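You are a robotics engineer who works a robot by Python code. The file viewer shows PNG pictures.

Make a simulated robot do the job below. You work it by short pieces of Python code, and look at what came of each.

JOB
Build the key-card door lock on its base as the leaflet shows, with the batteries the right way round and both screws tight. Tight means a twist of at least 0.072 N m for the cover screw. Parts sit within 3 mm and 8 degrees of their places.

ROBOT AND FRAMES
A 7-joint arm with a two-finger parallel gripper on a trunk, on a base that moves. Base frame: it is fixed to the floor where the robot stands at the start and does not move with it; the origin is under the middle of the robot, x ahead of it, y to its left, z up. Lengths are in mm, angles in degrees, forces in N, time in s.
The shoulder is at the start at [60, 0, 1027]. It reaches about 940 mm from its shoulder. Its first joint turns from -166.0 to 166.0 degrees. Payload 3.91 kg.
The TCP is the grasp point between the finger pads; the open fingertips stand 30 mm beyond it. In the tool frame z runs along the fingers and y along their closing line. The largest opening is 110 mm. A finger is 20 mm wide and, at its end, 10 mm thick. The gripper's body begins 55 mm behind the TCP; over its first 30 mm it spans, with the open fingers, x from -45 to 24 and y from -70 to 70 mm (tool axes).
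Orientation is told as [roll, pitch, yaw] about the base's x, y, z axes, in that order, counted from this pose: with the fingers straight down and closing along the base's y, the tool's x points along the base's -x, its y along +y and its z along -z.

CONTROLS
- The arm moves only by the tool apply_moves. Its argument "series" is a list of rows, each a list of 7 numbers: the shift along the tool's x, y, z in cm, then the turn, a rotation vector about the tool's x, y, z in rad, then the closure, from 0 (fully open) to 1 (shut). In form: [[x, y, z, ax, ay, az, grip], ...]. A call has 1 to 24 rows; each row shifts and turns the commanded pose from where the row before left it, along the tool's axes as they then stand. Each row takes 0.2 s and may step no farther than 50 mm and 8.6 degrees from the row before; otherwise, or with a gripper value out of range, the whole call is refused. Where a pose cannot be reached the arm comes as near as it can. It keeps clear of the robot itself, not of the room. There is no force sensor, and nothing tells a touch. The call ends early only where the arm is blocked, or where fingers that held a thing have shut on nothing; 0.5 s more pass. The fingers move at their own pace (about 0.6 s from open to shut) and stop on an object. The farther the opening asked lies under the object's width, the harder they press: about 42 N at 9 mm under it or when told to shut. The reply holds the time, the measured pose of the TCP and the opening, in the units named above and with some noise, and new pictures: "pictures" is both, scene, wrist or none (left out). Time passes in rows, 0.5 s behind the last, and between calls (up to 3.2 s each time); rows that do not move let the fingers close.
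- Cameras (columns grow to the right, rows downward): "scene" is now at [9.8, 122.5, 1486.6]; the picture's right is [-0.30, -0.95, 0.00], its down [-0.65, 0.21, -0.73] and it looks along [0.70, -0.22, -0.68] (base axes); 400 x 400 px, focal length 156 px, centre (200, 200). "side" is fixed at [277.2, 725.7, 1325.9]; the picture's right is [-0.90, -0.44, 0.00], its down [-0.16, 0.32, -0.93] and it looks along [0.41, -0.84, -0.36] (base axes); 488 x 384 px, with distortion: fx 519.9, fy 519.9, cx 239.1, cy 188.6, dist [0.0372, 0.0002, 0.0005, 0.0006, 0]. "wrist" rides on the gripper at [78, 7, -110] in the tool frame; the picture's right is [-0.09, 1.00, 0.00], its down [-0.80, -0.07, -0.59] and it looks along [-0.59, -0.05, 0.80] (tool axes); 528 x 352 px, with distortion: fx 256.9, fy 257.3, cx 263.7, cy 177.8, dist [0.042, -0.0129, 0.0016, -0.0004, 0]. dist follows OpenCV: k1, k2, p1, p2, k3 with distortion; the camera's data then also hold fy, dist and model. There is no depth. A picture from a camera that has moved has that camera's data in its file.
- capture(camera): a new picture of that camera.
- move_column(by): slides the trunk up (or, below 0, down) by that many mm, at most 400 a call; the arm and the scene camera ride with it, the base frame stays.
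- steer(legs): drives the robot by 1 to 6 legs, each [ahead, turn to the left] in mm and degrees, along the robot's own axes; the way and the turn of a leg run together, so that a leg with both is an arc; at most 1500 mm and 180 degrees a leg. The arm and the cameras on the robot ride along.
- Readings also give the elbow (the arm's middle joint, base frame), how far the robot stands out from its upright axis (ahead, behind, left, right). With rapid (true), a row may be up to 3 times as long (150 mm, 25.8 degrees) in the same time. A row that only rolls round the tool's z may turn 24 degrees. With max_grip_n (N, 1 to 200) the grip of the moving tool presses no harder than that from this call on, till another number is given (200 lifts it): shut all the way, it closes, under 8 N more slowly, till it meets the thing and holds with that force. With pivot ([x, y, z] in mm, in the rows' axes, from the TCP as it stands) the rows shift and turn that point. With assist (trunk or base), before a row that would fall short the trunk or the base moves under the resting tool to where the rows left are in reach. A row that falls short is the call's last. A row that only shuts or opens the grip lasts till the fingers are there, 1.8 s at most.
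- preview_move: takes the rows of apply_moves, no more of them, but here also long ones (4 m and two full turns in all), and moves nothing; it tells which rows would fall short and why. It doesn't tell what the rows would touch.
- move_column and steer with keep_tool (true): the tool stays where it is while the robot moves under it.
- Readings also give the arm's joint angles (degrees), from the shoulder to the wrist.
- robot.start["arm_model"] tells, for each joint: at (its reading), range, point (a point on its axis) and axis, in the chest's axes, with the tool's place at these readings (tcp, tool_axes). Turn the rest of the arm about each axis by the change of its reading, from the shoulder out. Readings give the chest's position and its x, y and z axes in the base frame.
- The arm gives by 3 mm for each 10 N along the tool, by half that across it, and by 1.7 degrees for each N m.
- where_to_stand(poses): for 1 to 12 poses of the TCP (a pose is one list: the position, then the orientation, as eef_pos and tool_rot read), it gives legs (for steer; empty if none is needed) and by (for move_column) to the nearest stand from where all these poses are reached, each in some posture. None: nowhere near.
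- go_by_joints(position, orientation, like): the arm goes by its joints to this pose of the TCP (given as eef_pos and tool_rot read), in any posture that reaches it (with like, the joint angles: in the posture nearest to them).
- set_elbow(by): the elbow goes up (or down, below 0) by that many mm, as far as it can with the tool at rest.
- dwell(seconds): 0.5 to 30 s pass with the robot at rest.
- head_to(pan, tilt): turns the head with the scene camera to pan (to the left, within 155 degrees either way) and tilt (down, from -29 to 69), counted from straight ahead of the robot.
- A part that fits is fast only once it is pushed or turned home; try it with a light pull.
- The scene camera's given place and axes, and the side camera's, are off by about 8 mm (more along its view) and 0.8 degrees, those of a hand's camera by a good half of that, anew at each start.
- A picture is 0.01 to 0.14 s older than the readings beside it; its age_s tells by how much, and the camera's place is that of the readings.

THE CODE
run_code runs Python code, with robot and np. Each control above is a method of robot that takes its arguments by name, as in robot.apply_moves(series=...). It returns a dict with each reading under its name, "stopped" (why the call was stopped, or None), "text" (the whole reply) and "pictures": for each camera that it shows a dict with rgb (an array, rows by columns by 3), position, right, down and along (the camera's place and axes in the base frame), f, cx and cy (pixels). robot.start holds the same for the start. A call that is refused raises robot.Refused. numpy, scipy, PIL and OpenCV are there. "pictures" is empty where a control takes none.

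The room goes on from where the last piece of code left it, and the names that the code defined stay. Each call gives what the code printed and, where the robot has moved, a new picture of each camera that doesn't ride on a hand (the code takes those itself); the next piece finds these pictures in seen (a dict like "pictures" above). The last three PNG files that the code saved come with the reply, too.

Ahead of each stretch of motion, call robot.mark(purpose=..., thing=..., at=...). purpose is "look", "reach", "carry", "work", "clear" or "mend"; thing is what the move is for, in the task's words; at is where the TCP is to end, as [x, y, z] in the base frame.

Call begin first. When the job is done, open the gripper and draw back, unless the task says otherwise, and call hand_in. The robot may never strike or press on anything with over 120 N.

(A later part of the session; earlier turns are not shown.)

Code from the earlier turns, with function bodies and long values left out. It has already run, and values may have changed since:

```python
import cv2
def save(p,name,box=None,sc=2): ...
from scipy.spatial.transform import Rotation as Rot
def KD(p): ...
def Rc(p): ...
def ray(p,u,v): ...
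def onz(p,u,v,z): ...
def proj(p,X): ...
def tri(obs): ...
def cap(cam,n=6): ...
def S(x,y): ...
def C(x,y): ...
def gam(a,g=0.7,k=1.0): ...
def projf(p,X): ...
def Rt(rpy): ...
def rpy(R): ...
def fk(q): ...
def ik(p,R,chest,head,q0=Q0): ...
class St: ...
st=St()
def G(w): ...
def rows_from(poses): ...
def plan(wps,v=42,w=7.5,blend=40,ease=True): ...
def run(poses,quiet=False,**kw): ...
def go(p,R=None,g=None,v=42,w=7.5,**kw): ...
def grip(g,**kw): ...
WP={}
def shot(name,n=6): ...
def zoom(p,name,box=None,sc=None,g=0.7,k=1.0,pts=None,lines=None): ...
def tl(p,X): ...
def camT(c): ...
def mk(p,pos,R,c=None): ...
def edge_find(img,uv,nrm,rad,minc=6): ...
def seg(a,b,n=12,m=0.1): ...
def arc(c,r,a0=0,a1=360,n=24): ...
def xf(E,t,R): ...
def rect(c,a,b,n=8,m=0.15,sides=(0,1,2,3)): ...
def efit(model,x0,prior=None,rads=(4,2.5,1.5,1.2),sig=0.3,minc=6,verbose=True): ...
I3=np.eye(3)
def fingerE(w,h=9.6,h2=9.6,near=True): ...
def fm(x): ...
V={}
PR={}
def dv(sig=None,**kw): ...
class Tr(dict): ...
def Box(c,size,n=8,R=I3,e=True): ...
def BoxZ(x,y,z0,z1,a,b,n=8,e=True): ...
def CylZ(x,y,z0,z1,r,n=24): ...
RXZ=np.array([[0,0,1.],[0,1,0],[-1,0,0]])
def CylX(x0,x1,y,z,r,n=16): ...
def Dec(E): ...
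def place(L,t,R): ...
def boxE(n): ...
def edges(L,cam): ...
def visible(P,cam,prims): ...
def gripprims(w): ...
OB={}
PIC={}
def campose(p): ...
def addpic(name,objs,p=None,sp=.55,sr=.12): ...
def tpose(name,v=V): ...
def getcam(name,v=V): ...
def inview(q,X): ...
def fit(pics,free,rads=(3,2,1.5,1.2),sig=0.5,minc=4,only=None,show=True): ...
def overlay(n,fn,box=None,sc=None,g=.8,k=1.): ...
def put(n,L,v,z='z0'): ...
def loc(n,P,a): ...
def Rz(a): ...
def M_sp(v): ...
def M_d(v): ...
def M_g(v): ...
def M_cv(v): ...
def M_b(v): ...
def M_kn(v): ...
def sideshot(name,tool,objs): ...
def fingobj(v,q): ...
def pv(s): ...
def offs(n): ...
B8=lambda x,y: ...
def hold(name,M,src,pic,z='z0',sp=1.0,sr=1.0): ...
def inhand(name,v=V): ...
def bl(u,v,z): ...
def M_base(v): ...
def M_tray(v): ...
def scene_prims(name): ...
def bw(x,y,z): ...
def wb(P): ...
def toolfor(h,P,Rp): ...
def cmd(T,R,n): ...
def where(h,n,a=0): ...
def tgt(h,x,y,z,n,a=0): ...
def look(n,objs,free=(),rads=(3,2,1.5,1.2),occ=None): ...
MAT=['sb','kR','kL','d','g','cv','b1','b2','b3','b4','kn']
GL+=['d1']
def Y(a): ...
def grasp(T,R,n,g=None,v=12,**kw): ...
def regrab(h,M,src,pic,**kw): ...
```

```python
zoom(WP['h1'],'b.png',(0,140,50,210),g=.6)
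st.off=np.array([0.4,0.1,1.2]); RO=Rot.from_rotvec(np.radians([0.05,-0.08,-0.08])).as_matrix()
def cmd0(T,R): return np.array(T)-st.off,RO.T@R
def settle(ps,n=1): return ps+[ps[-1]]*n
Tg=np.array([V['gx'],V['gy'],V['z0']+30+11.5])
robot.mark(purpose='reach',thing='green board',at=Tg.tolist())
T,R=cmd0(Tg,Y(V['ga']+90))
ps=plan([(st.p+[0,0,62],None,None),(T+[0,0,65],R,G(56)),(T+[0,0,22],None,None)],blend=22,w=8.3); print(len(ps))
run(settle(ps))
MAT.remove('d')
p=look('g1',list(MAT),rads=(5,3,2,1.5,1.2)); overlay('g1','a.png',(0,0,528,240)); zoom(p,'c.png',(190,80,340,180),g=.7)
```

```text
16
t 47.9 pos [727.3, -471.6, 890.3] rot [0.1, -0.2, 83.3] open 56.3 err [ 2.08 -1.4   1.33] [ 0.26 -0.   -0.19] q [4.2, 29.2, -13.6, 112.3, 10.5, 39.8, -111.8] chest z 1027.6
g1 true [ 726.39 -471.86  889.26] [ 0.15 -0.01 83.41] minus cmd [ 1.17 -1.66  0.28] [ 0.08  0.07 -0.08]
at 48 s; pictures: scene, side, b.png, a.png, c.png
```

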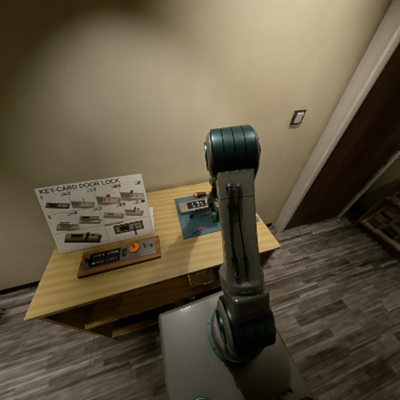

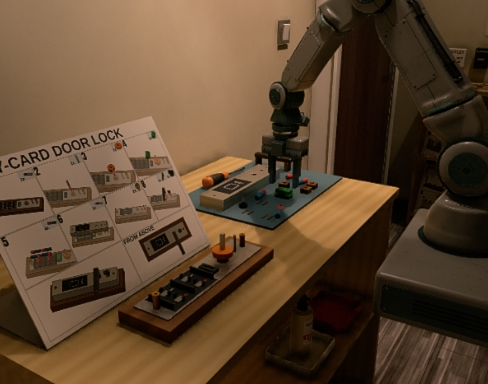

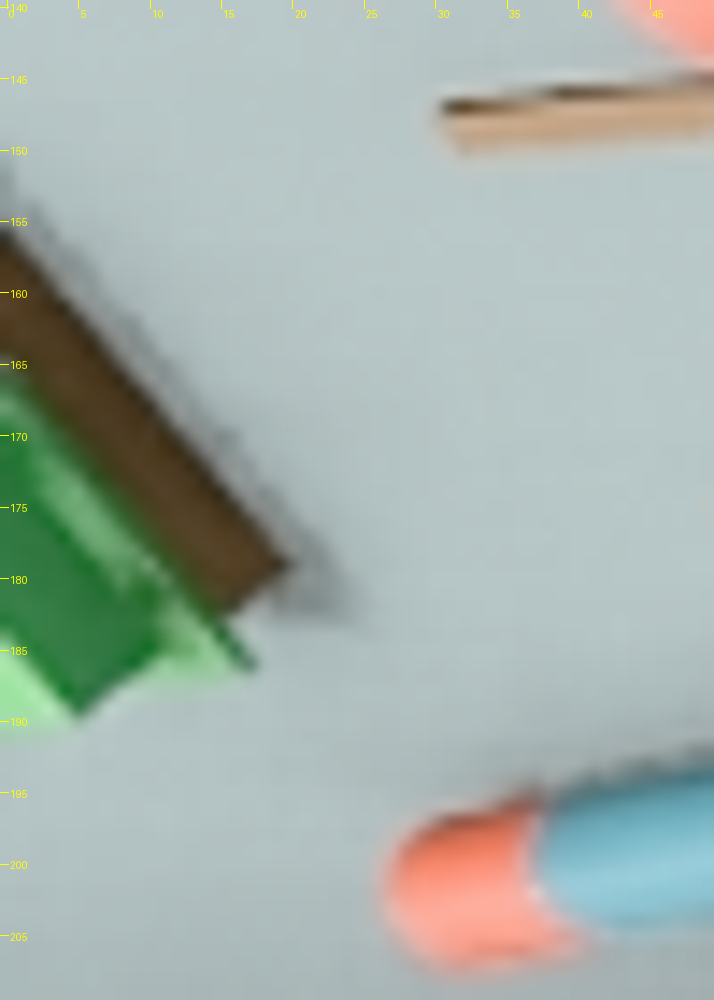

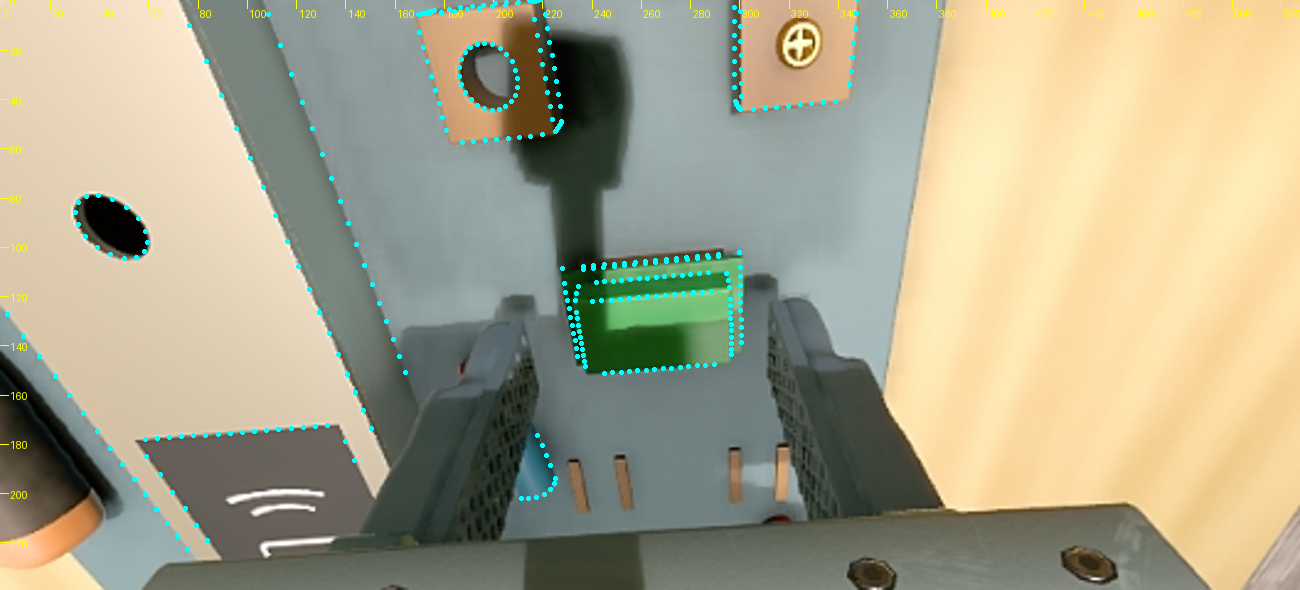

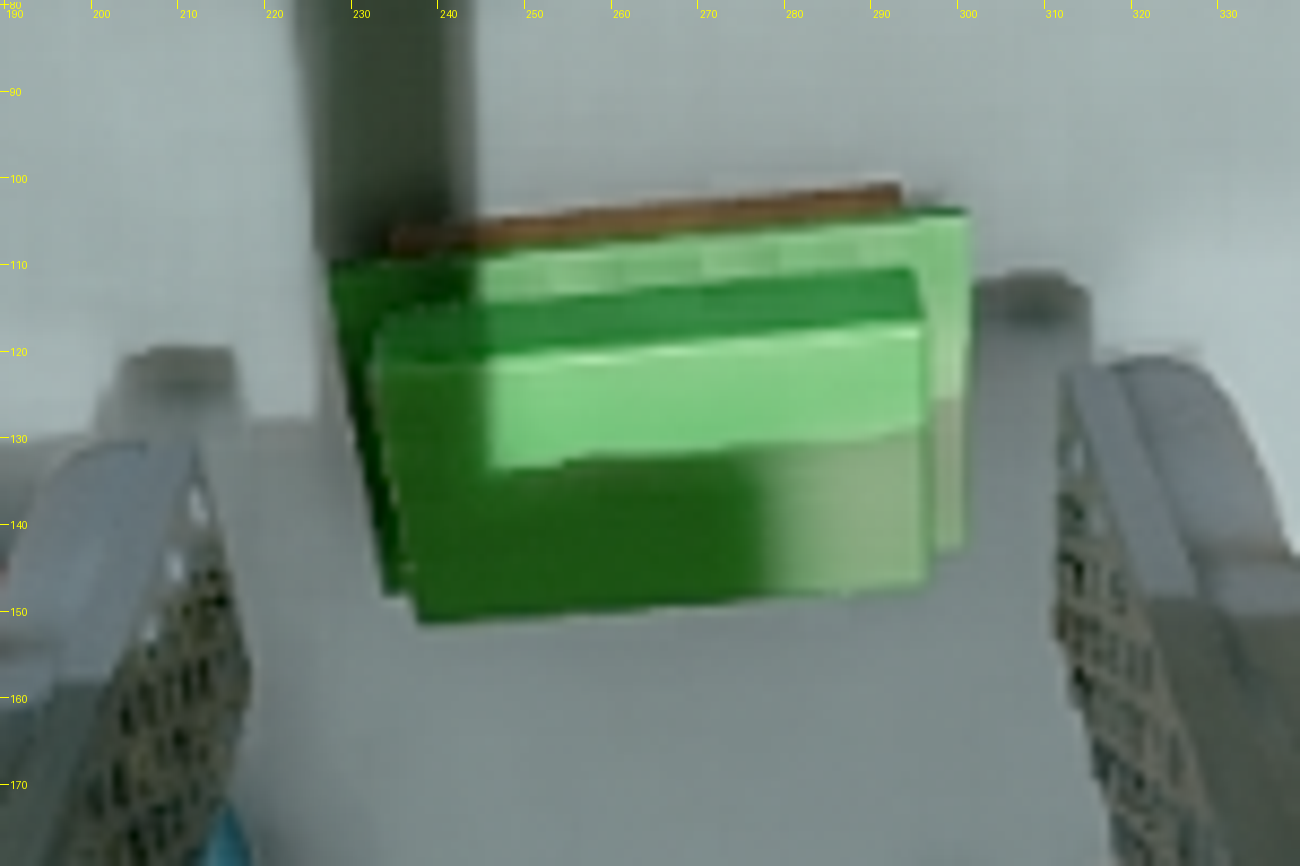

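```python
dv(2,raA=39,raB=26)
OB['rail']=lambda v,q:put('g',[BoxZ(0,0,0,v['gz']-1.6,v['raA'],v['raB'],(12,1,2))],v)
for n in('m1','m2','m3','s0','g1'): PIC[n]['objs'].append('rail')
PIC['h1']['objs']+=['g','rail']; MAT.append('rail'); V['gB']=28.5
GL+=['g1']; fit(GL,lambda k:True,rads=(1.5,1.2,1.0),show=False); pv('z0 zp Bx By Ba gx gy ga gA gB gz gtA gtB gH raA raB soy soH slA slB c0 c1 c2 c3 c4 c5'); offs('g1')
overlay('g1','b.png',(190,80,340,180))
grasp(np.array([V['gx'],V['gy'],V['z0']+30+V['gz']+1.8]),Y(V['ga']+90),'g1',g=G(50))
p=look('g2',list(MAT)); regrab('Hg',M_g,'g','g2'); overlay('g2','a.png',(0,0,528,240))
```

```text
z0=826.70 zp=847.23 Bx=693.43 By=-60.21 Ba=-6.73 gx=725.80 gy=-470.12 ga=-6.58 gA=47.17 gB=28.85 gz=10.54 gtA=39.42 gtB=20.96 gH=21.63 raA=39.68 raB=25.47 soy=45.84 soH=6.79 slA=24.67 slB=4.67 c0=-3.76 c1=0.47 c2=3.20 c3=0.34 c4=-0.09 c5=0.21
g1 true [ 726.34 -471.92  889.31] [ 0.12 -0.11 83.42] minus cmd [ 1.12 -1.72  0.34] [ 0.17  0.03 -0.07]
t 50.2 pos [725.1, -468.9, 869.8] rot [0.1, -0.1, 83.3] open 38.6 err [ 0.42 -0.5   1.1 ] [ 0.28  0.12 -0.19] q [4.5, 31.1, -12.7, 113.4, 11.0, 36.8, -112.0] chest z 1027.6
g2 true [ 724.4  -468.93  868.4 ] [ 0.06  0.06 83.38] minus cmd [-0.29 -0.53 -0.3 ] [ 0.12  0.1  -0.11]
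g2 true [ 724.39 -469.01  868.73] [ 0.21 -0.06 83.41] minus cmd [-0.29 -0.61  0.03] [ 0.25  0.23 -0.07]
in hand [ 0.62 -0.56 42.03] [ -0.21  -0.12 -90.07]
at 50 s; pictures: scene, side, b.png, a.png
```

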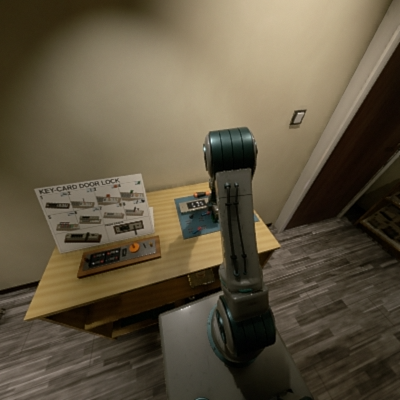

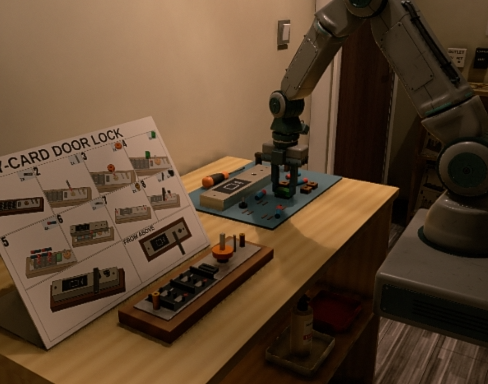

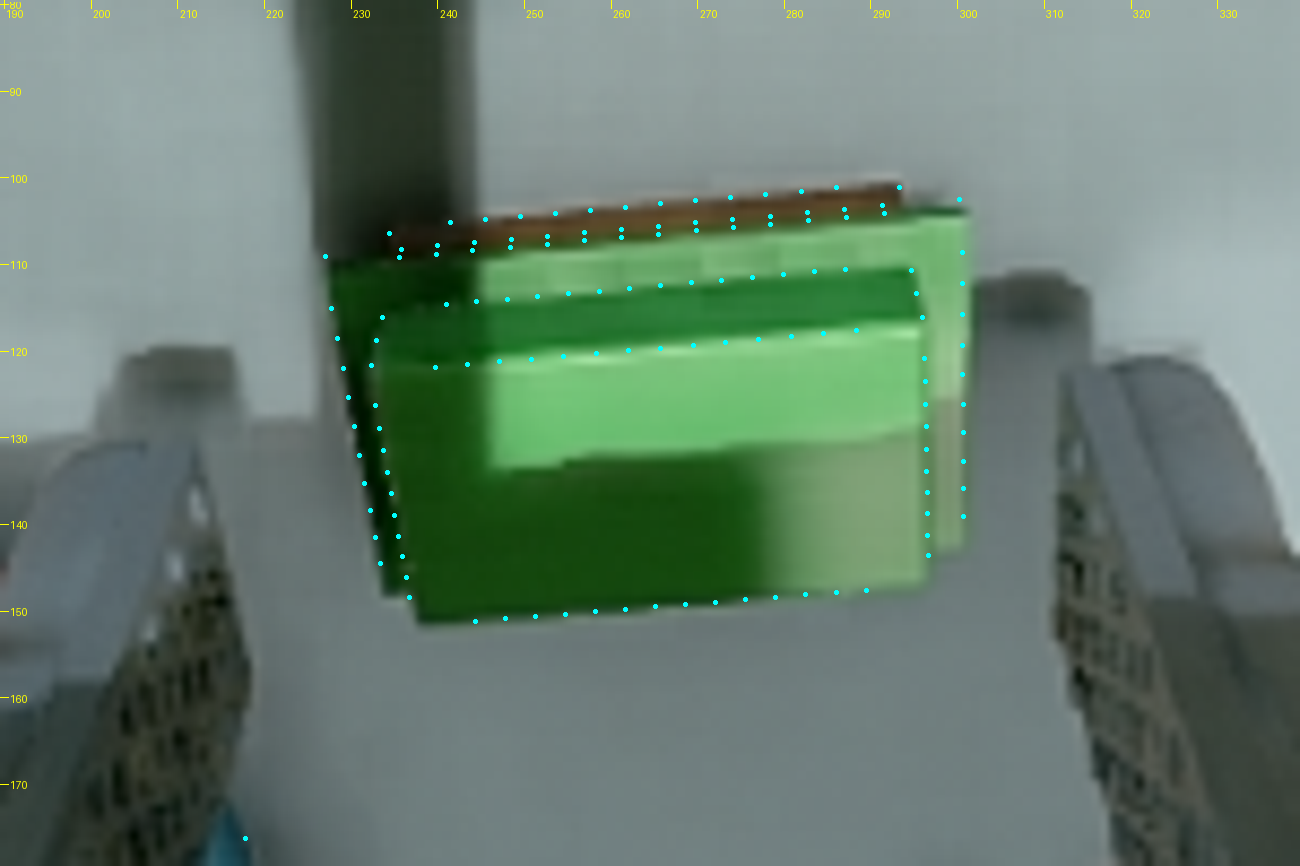

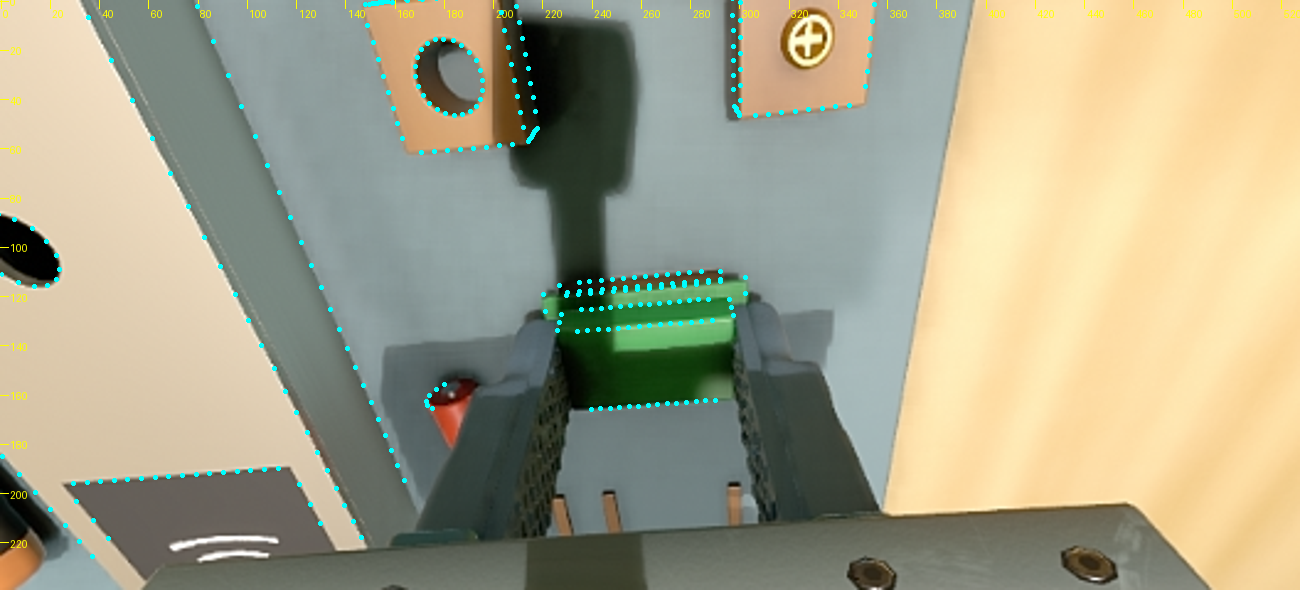

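```python
def tgt0(h,x,y,z,a=0): return cmd0(*toolfor(h,bw(x,y,z),Rz(V['Ba']+a)))
T,R=tgt0('Hg',0,V['soy'],10)
robot.mark(purpose='carry',thing='green board',at=(T-[0,0,12]).tolist())
run(settle(plan([(st.p+[0,0,95],None,None),(T+[0,0,72],R,None),(T,R,None)],blend=28)))
MAT.remove('g'); MAT.remove('rail')
p=look('g3',['base','tray','D','Hg'],rads=(5,3,2,1.5,1.2),occ=['S']); sideshot('sg3','g3',['fing','Hg','base','tray','D','S'])
where('Hg','g3'); overlay('g3','a.png',(130,0,400,220)); overlay('sg3','b.png',(175,215,250,290)); zoom(p,'c.png',(200,0,330,175),g=.7)
```

```text
t 54.2 pos [698.3, -13.9, 900.1] rot [0.1, -0.1, 83.3] open 38.6 err [0.24 0.26 2.04] [ 0.08 -0.19 -0.13] q [-44.0, 32.5, -4.1, 102.6, 3.3, 45.0, -49.5] chest z 1027.9
g3 true [698.32 -14.13 900.9 ] [ 0.22  0.23 83.4 ] minus cmd [0.26 0.03 2.84] [-0.24 -0.03 -0.02]
Hg in base coords [-0.14 45.55 11.64] rot [-0.29  0.01  0.06]
at 54 s; pictures: scene, side, a.png, b.png, c.png
```

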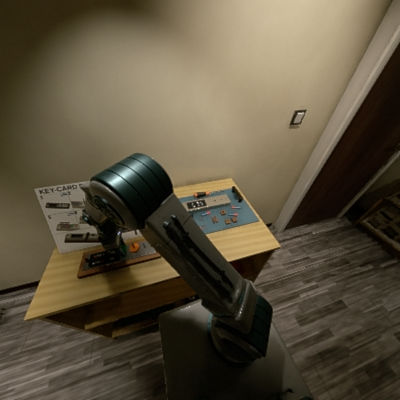

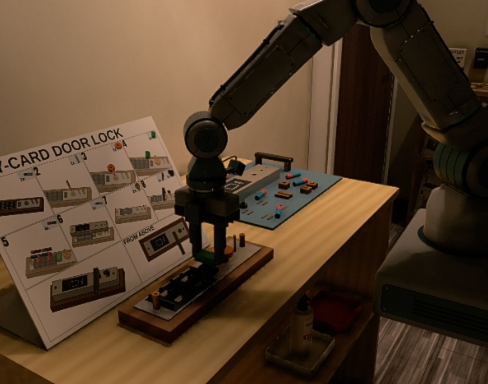

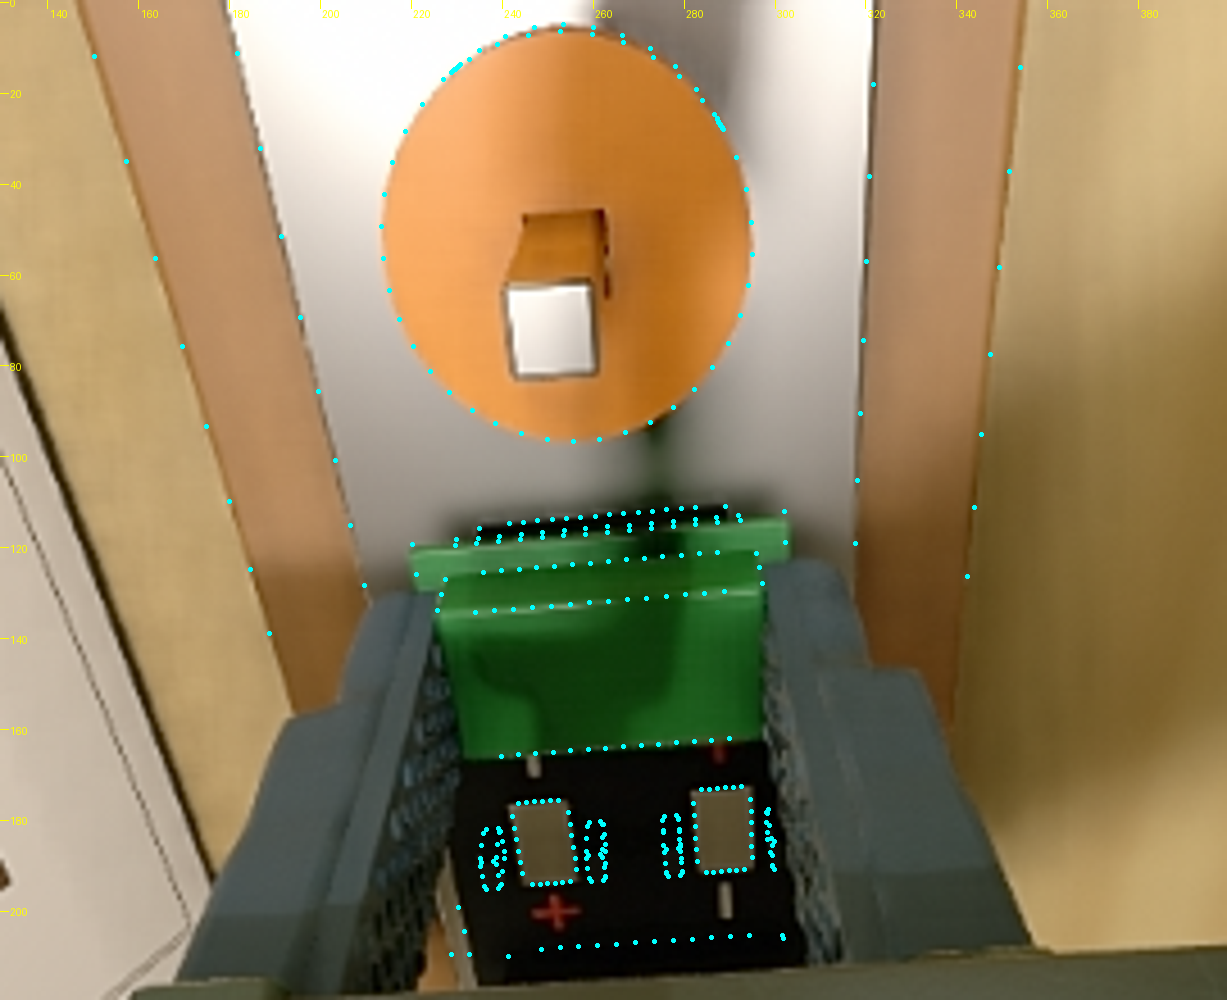

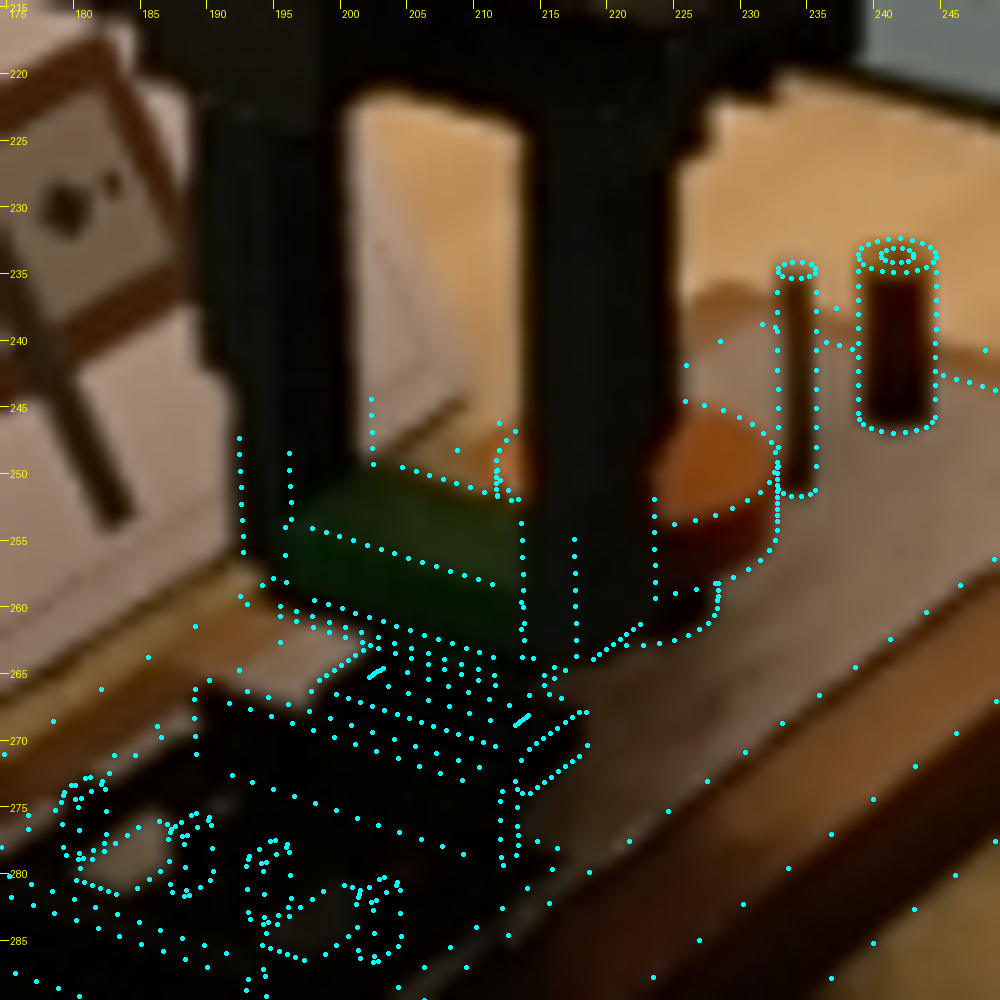

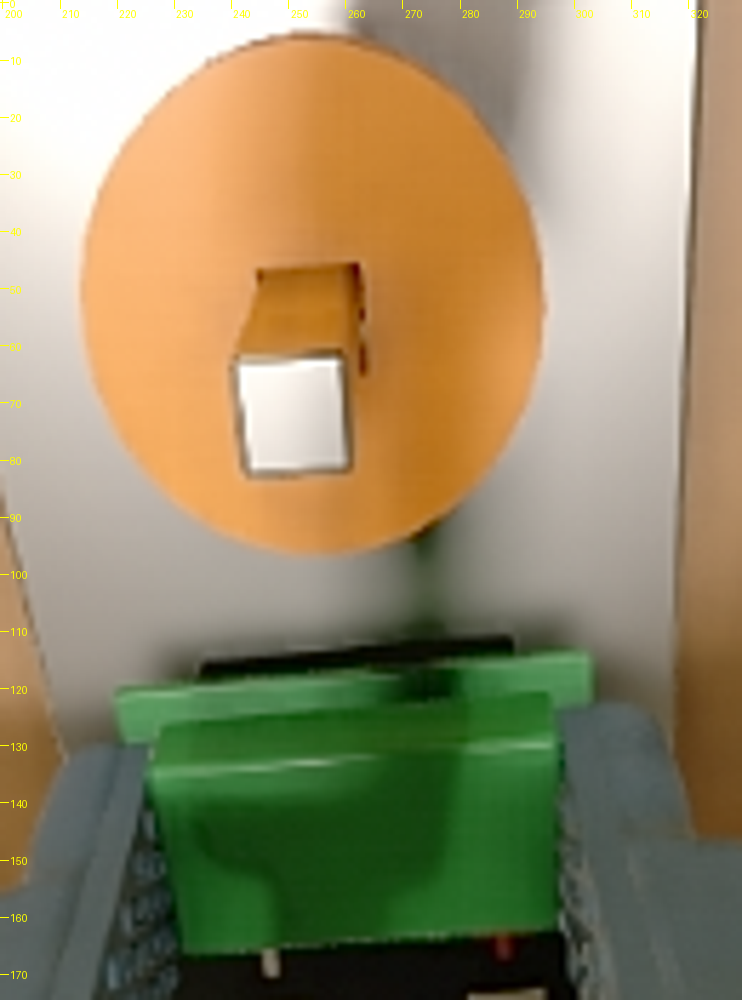

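```python
def M_g(v): return [BoxZ(0,0,v['gz']-1.6,v['gz'],v['gA'],v['gB'],(14,10,1)),BoxZ(0,0,v['gz'],v['gH'],v['gtA'],v['gtB'],(14,10,3))]
V['gz']=11.4;V['gB']=28.3
PIC['g3']['objs'].append('S'); PIC['g3']['occ']=[]; PR['Sa']=(0,4)
fit(GL+['g3'],lambda k:True,rads=(1.2,1.0,1.0),show=False); pv('z0 zp Bx By Ba gx gy ga gA gB gz gtA gtB gH raA raB soy soH slA slB c0 c1 c2 c3 c4 c5 Hg_0 Hg_1 Hg_2 Hg_3 Hg_4 Hg_5 Dx Dy Sx Sy Srx Sry Sa ST'); offs('g3'); where('Hg','g3')
overlay('g3','a.png',(200,30,330,200))
```

```text
z0=826.60 zp=846.90 Bx=693.46 By=-60.16 Ba=-6.72 gx=725.77 gy=-470.08 ga=-6.55 gA=47.23 gB=28.57 gz=10.65 gtA=39.41 gtB=21.08 gH=21.63 raA=39.62 raB=25.52 soy=45.89 soH=6.82 slA=24.68 slB=4.69 c0=-3.79 c1=0.42 c2=3.26 c3=0.33 c4=-0.07 c5=0.20 Hg_0=0.27 Hg_1=-0.53 Hg_2=41.98 Hg_3=-0.04 Hg_4=-1.27 Hg_5=0.04 Dx=-0.29 Dy=-0.45 Sx=0.40 Sy=-0.32 Srx=-0.55 Sry=-1.01 Sa=2.40 ST=55.00
g3 true [698.17 -13.88 900.67] [ 0.06  0.24 83.31] minus cmd [0.11 0.28 2.61] [-0.27 -0.19 -0.11]
Hg in base coords [-0.25 46.06 11.79] rot [ 0.97 -0.11 -0.08]
at 54 s; pictures: a.png
```

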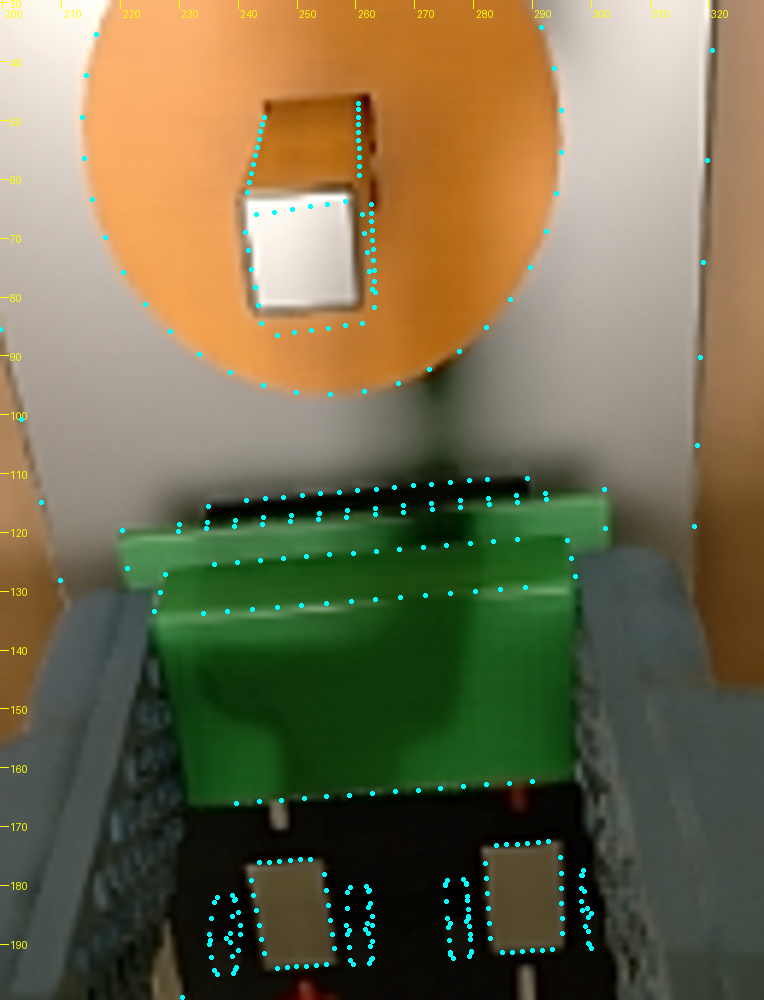

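```python
for i in(3,4,5): V['Hg_%d'%i]=0
V.update(Sx=0,Sy=-.3,Srx=1.2,Sry=.3,Sa=0); PIC['g3']['objs'].remove('S'); PIC['g3']['occ']=['S']
GL+=['g3']; fit(GL,lambda k:k not in('Hg_3','Hg_4'),rads=(1.2,1.0),show=False); P=where('Hg','g3'); pv('zp z0 soy')
def dz(zs,g=None,**kw): return run([(st.p+[0,0,z],st.R,st.g if g is None else g) for z in zs],**kw)
robot.mark(purpose='work',thing='green board',at=(st.p-[0,0,14]).tolist())
dz([-2,-4.5,-6.5,-8.5,-10,-11.5])
p=look('g4',['base','tray','D','Hg'],occ=['S']); where('Hg','g4'); overlay('g4','a.png',(180,30,350,215))
```

```text
Hg in base coords [-0.26 45.89 11.72] rot [-0.3  -0.14 -0.01]
zp=846.95 z0=826.64 soy=45.87
t 55.5 pos [698.6, -13.6, 890.9] rot [0.1, -0.1, 83.3] open 38.6 err [0.54 0.56 4.34] [ 0.08 -0.19 -0.13] q [-43.9, 33.6, -3.9, 102.9, 3.3, 43.7, -49.4] chest z 1027.1
g4 true [697.65 -13.64 891.23] [ 0.05  0.23 83.31] minus cmd [-0.41  0.53  4.66] [-0.25 -0.21 -0.11]
Hg in base coords [-0.78 46.12  2.28] rot [-0.29 -0.16 -0.02]
at 56 s; pictures: scene, side, a.png
```

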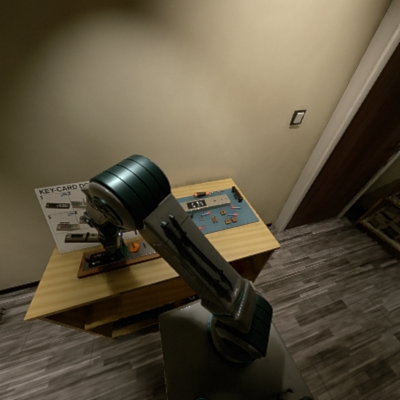

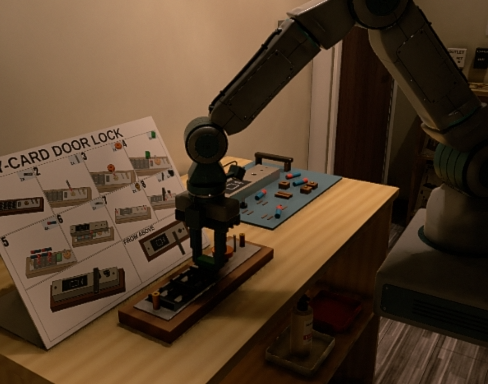

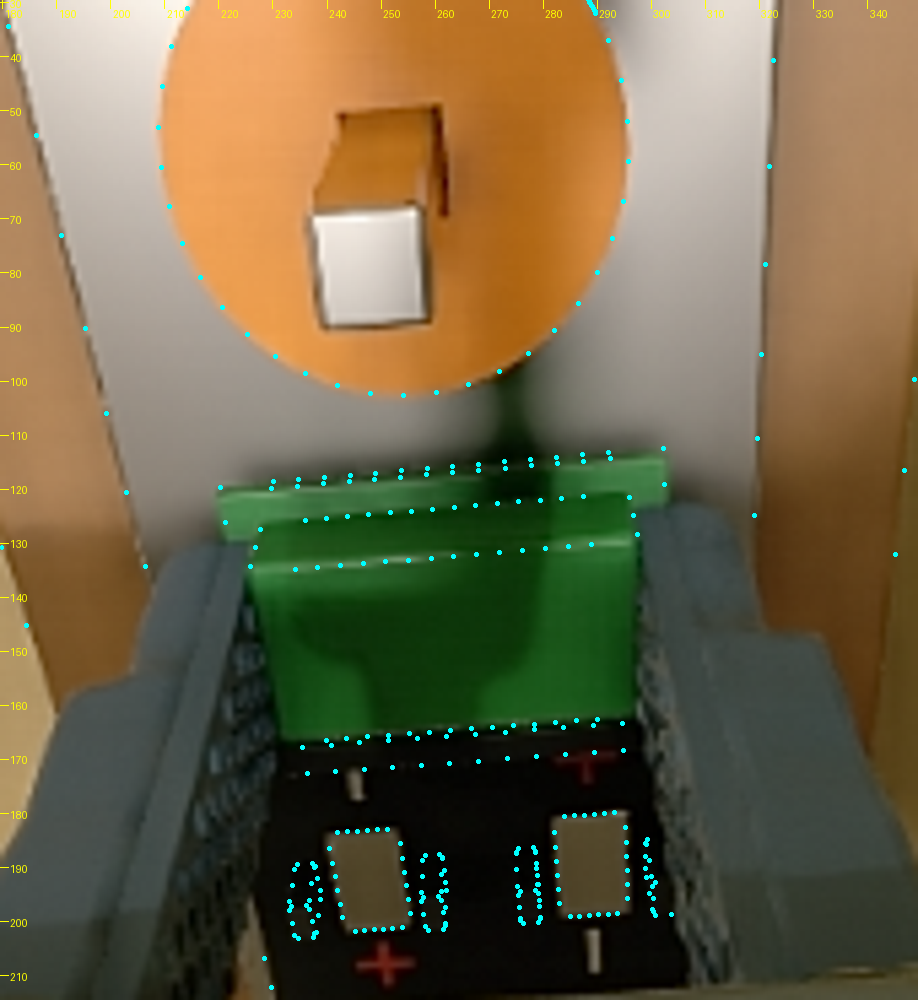

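```python
def db(ds,g=None,**kw): return run([(st.p+Rz(V['Ba'])@np.array(d,float),st.R,st.g if g is None else g) for d in ds],**kw)
db([(.4,-.1,-1),(.7,-.2,-2.5),(.7,-.2,-4.5),(.7,-.2,-6.5)])
p=look('g5',['base','tray','D','Hg'],occ=['S']); where('Hg','g5'); overlay('g5','a.png',(180,30,350,215))
```

```text
t 56.5 pos [698.7, -14.8, 887.8] rot [-0.2, -0.3, 83.3] open 38.6 err [-0.03 -0.35  7.74] [ 0.24 -0.52 -0.13] q [-43.9, 34.0, -3.9, 102.9, 3.3, 43.1, -49.4] chest z 1027.1
g5 true [698.33 -13.82 887.05] [-0.13  0.1  83.35] minus cmd [-0.4   0.62  6.99] [-0.15 -0.4  -0.08]
Hg in base coords [ 0.05 46.11 -1.9 ] rot [-0.16 -0.34  0.01]
at 57 s; pictures: scene, side, a.png
```

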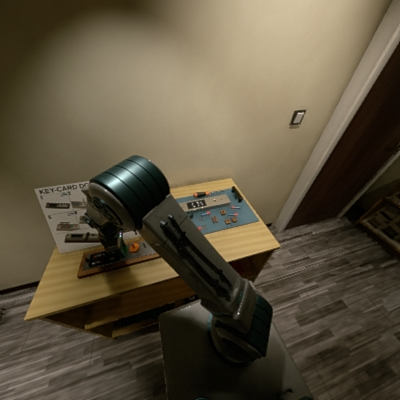

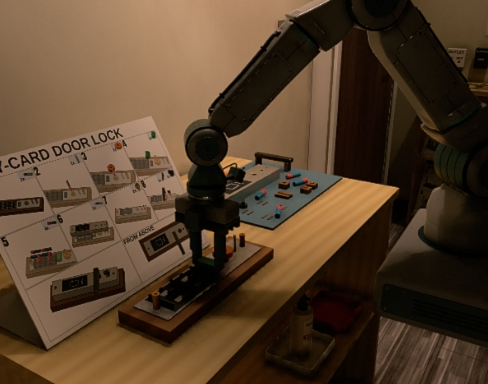

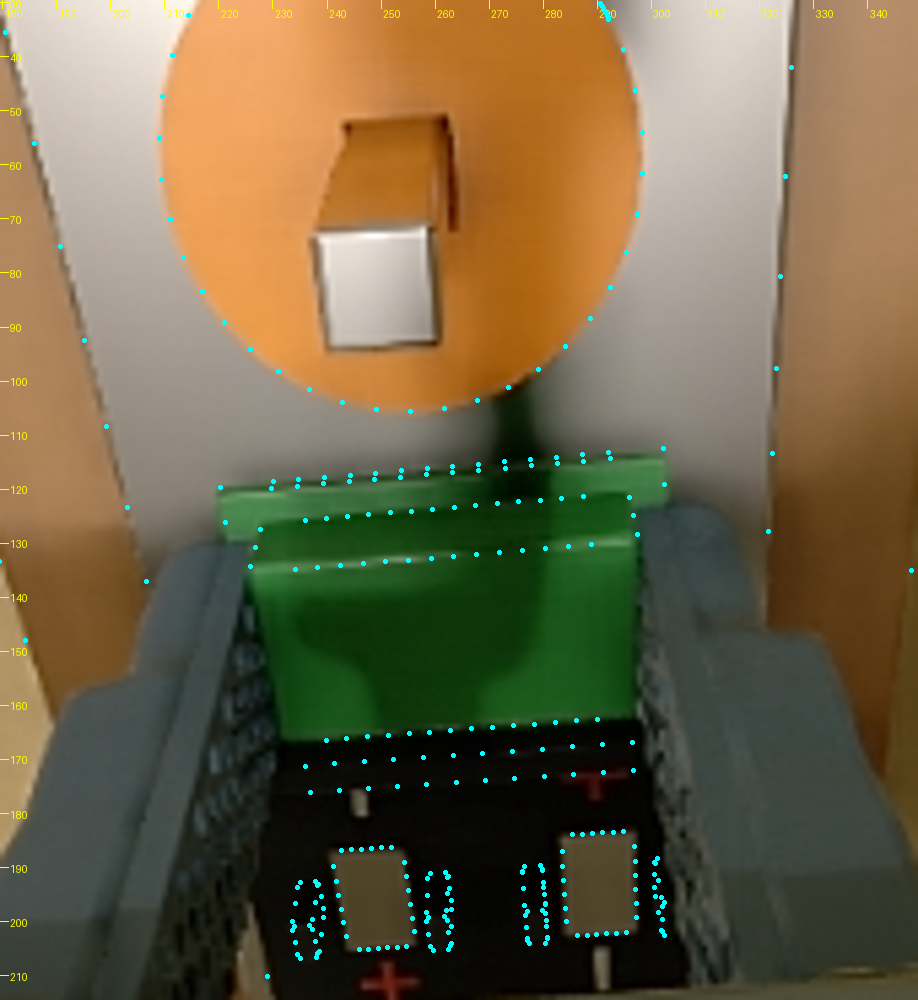

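```python
dz([-2,-4]); p=look('g6',['base','tray','D','Hg'],occ=['S']); where('Hg','g6')
e=(tpose('g6')[0]-st.p)[2]
dz([e*.4,e-2.5,e-0.2]); p=look('g7',['base','tray','D','Hg'],occ=['S']); where('Hg','g7'); overlay('g7','a.png',(180,30,350,215))
```

```text
t 57.0 pos [698.7, -14.9, 887.8] rot [-0.3, -0.3, 83.3] open 38.6 err [-0.03 -0.45 11.74] [ 0.23 -0.61 -0.13] q [-43.9, 34.0, -3.9, 102.9, 3.2, 43.0, -49.4] chest z 1026.7
g6 true [698.28 -13.81 887.  ] [-0.22  0.12 83.34] minus cmd [-0.45  0.63 10.93] [-0.17 -0.49 -0.08]
Hg in base coords [ 0.06 46.11 -1.95] rot [-0.18 -0.43  0.01]
t 57.9 pos [698.9, -14.9, 887.9] rot [0.0, -0.3, 83.3] open 38.6 err [ 0.17 -0.45  1.1 ] [ 0.27 -0.32 -0.13] q [-43.6, 33.8, -3.7, 103.1, 3.3, 43.2, -49.5] chest z 1027.3
g7 true [698.33 -13.85 886.99] [-0.15  0.08 83.39] minus cmd [-0.4   0.59  0.19] [-0.13 -0.42 -0.04]
Hg in base coords [ 0.06 46.09 -1.96] rot [-0.14 -0.36  0.05]
at 58 s; pictures: scene, side, a.png
```

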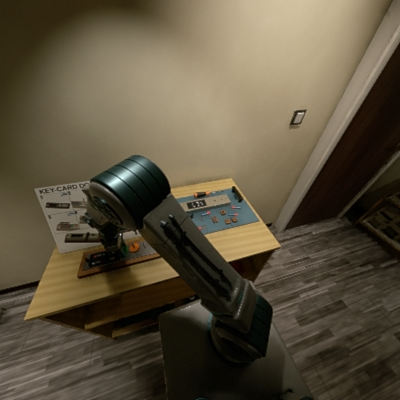

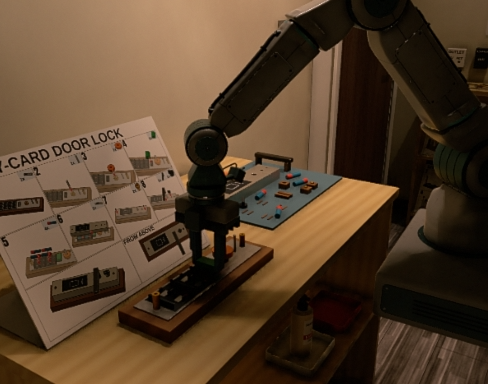

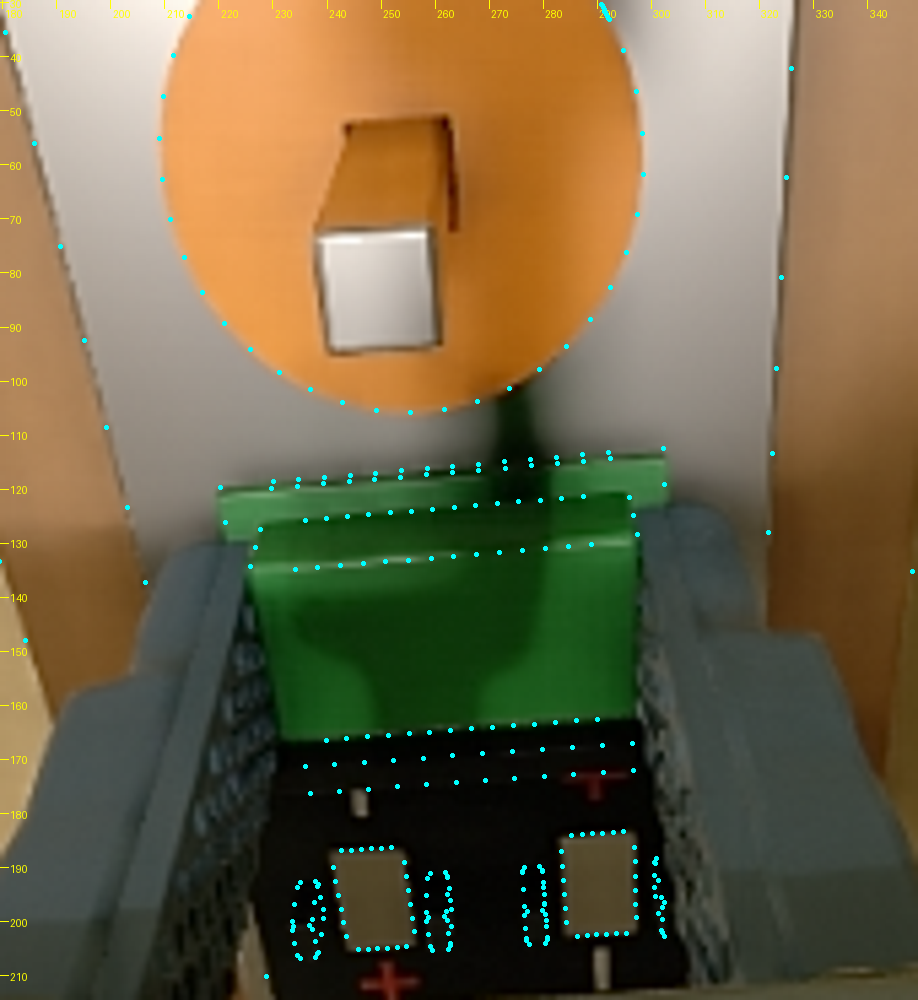

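```python
dv(1,Gx=0,Gy=46,Gz=-1.95)
OB['G']=lambda v,q:put('B',place(M_g(v),[v['Gx'],v['Gy'],v['Gz']],I3),v,'zp')
dv(2,bRed=8.2)
def M_b(v):
    E=xf(arc([0,0,0],v['bR'],n=20),np.array([v['bRed'],0,v['bR']]),RXZ)
    return [CylX(-v['bL']/2,v['bL']/2,0,v['bR'],v['bR']),Dec(E)]
for n in('b1','b2','b3','b4'): OB[n]=lambda v,q,n=n:put(n,M_b(v),v)
NUB=0.6
def bgrasp(n,plus):
    a=V[n+'a']; yaw=a if plus else a+180; R=Y(yaw)
    c=np.array([V[n+'x'],V[n+'y'],V['z0']+33.0])+Rz(a)@[NUB,0,0]
    return c-R@[14.4,-.55,0],R
robot.mark(purpose='clear',thing='green board',at=(st.p+[0,0,70]).tolist())
grip(G(50))
T,R=bgrasp('b3',False)
robot.mark(purpose='reach',thing='first battery',at=T.tolist())
T,R=cmd0(T,R)
run(settle(plan([(st.p+[0,0,75],None,None),(T+[0,0,85],R,G(22)),(T+[0,0,17],None,None)],blend=25)))
p=look('b3a',list(MAT),rads=(5,3,2,1.5,1.2)); overlay('b3a','a.png',(0,0,528,240)); zoom(p,'c.png',(210,60,320,180),g=.7)
```

```text
t 58.5 pos [699.2, -15.3, 889.1] rot [0.0, -0.3, 83.3] open 49.7 err [ 0.47 -0.85  2.3 ] [ 0.27 -0.32 -0.13] q [-43.5, 33.7, -3.7, 102.8, 3.3, 43.5, -49.6] chest z 1027.6
t 62.1 pos [775.7, -426.1, 877.1] rot [0.2, 0.2, 90.8] open 24.0 err [-1.69  0.12  1.66] [-0.15  0.12 -0.31] q [1.0, 34.0, -9.1, 105.5, 7.3, 41.2, -109.2] chest z 1027.2
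b3a true [ 775.68 -425.34  876.14] [ 0.38  0.41 90.8 ] minus cmd [-1.72  0.88  0.7 ] [-0.36  0.29 -0.31]
at 62 s; pictures: scene, side, a.png, c.png
```

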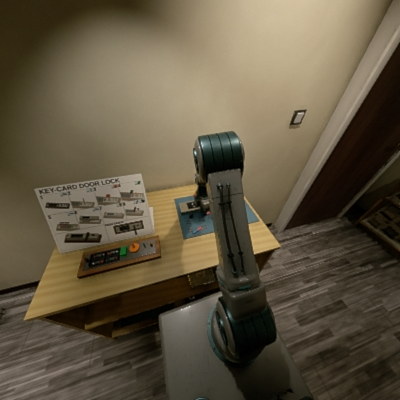

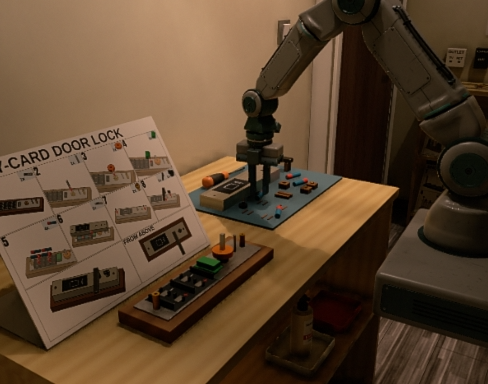

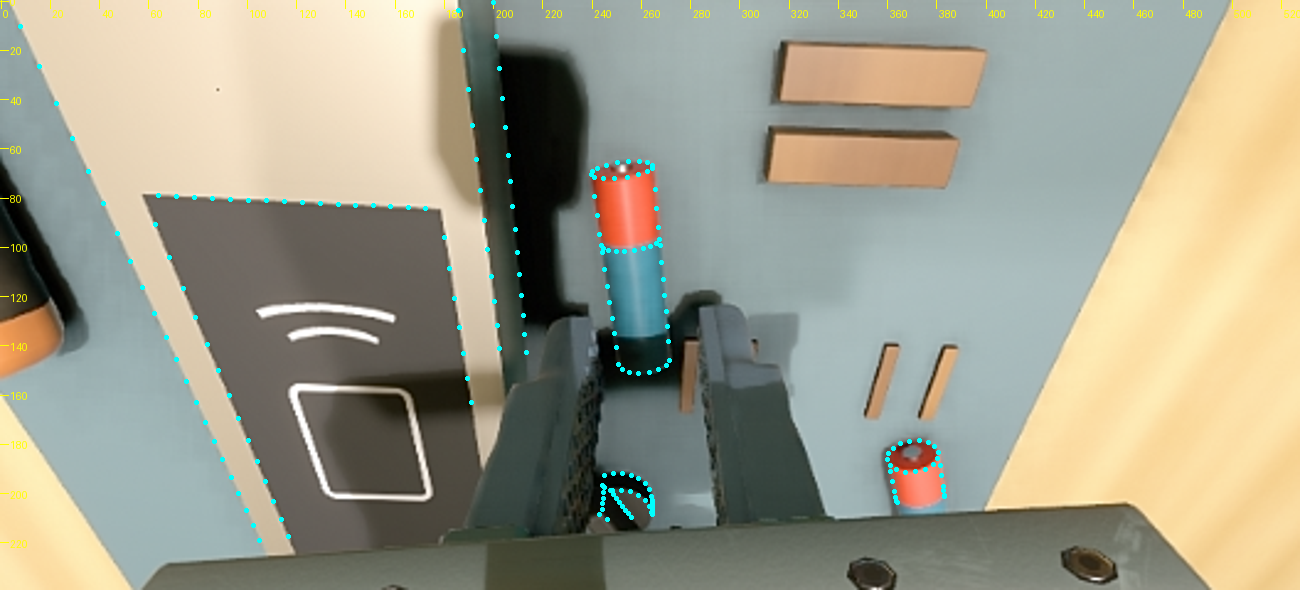

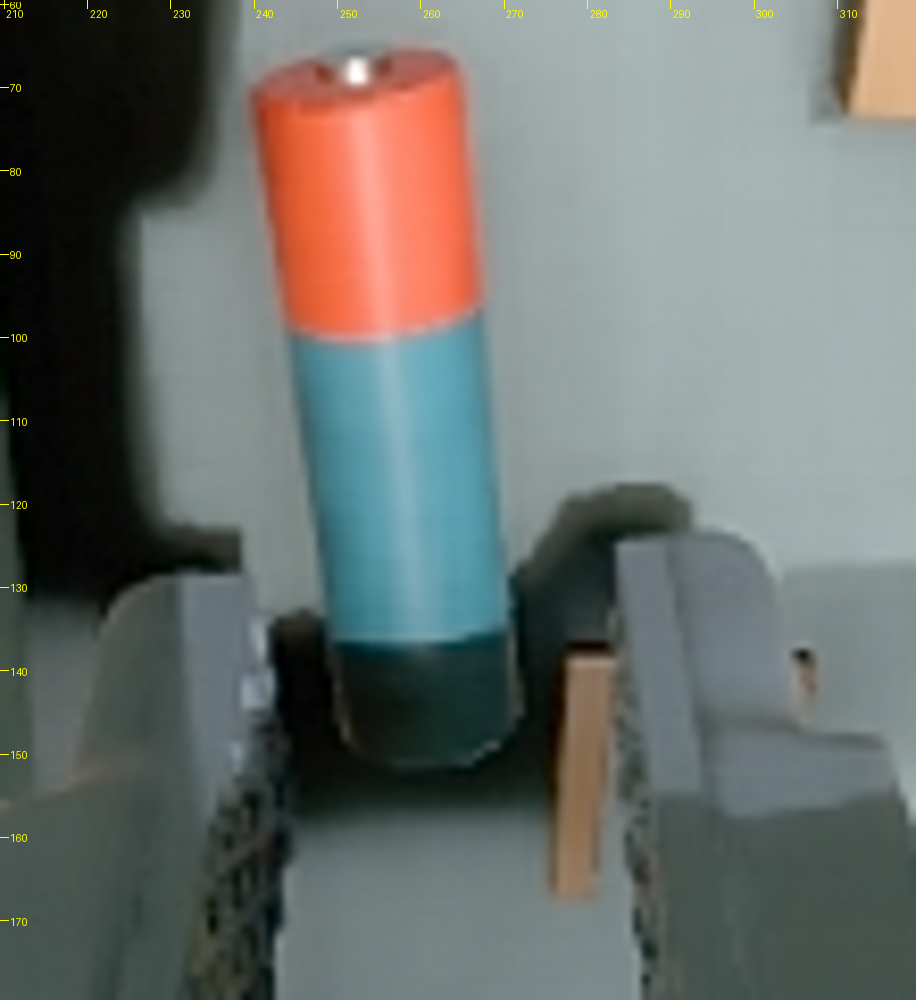

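```python
GL+=['b3a']; FREE=lambda k:k not in('Hg_3','Hg_4')
fit(GL,FREE,rads=(1.5,1.2),show=False); pv('z0 zp b3x b3y b3a bL bR bRed b1x b1y b1a b2x b2y b2a b4x b4y b4a try0 waD waT rowX clX clA clB clH waH'); offs('b3a')
def bpick(n,plus):
    T,R=bgrasp(n,plus); c1=cmd(T,R,n+'a'); c0=cmd0(T,R)
    run(settle(plan([(.7*c1[0]+.3*c0[0],c1[1],None)],v=10)))
    look(n+'b',list(MAT)); e=R.T@(tpose(n+'b')[0]-T); print('tool error',e)
    ps=[]
    if abs(e[0])>.8 or abs(e[2])>1: ps=[(st.p-R@e*.8,st.R,st.g)]*2
    ps.append((ps[-1][0] if ps else st.p,st.R,1.0)); run(ps)
    look(n+'c',list(MAT)); regrab('H'+n,M_b,n,n+'c'); MAT.remove(n)
bpick('b3',False); overlay('b3c','a.png',(150,40,400,220))
```

```text
z0=826.45 zp=846.95 b3x=778.56 b3y=-439.84 b3a=-89.01 bL=48.41 bR=6.95 bRed=9.29 b1x=717.16 b1y=-576.12 b1a=-113.67 b2x=755.20 b2y=-621.92 b2a=63.29 b4x=694.43 b4y=-353.76 b4a=-73.71 try0=123.62 waD=55.78 waT=3.95 rowX=15.45 clX=8.96 clA=2.74 clB=5.74 clH=9.11 waH=11.30
b3a true [ 775.65 -425.4   876.08] [ 0.32  0.3  90.85] minus cmd [-1.75  0.82  0.63] [-0.25  0.23 -0.27]
t 63.4 pos [775.9, -427.6, 860.2] rot [0.1, -0.3, 91.2] open 20.8 err [-2.97 -0.95  1.56] [ 0.04  0.34 -0.06] q [2.1, 35.8, -8.1, 105.6, 7.9, 39.3, -110.5] chest z 1027.3
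b3b true [ 776.53 -426.74  859.86] [-0.03 -0.26 91.41] minus cmd [-2.34 -0.09  1.21] [0.01 0.21 0.15]
tool error [ 0.67  1.25 -0.41]
t 64.0 pos [775.8, -427.6, 860.2] rot [0.1, -0.3, 91.2] open 12.9 err [-3.07 -0.95  1.56] [ 0.04  0.34 -0.06] q [2.1, 35.8, -8.1, 105.6, 7.9, 39.3, -110.5] chest z 1027.2
b3c true [ 776.61 -426.54  859.64] [ 0.03 -0.16 91.29] minus cmd [-2.26  0.11  0.99] [-0.1   0.26  0.03]
b3c true [ 776.46 -426.79  859.87] [ 0.05 -0.24 91.43] minus cmd [-2.41 -0.14  1.23] [-0.01  0.29  0.17]
in hand [13.5  -0.58 33.37] [  -0.38   -0.08 -179.5 ]
at 64 s; pictures: scene, side, a.png
```

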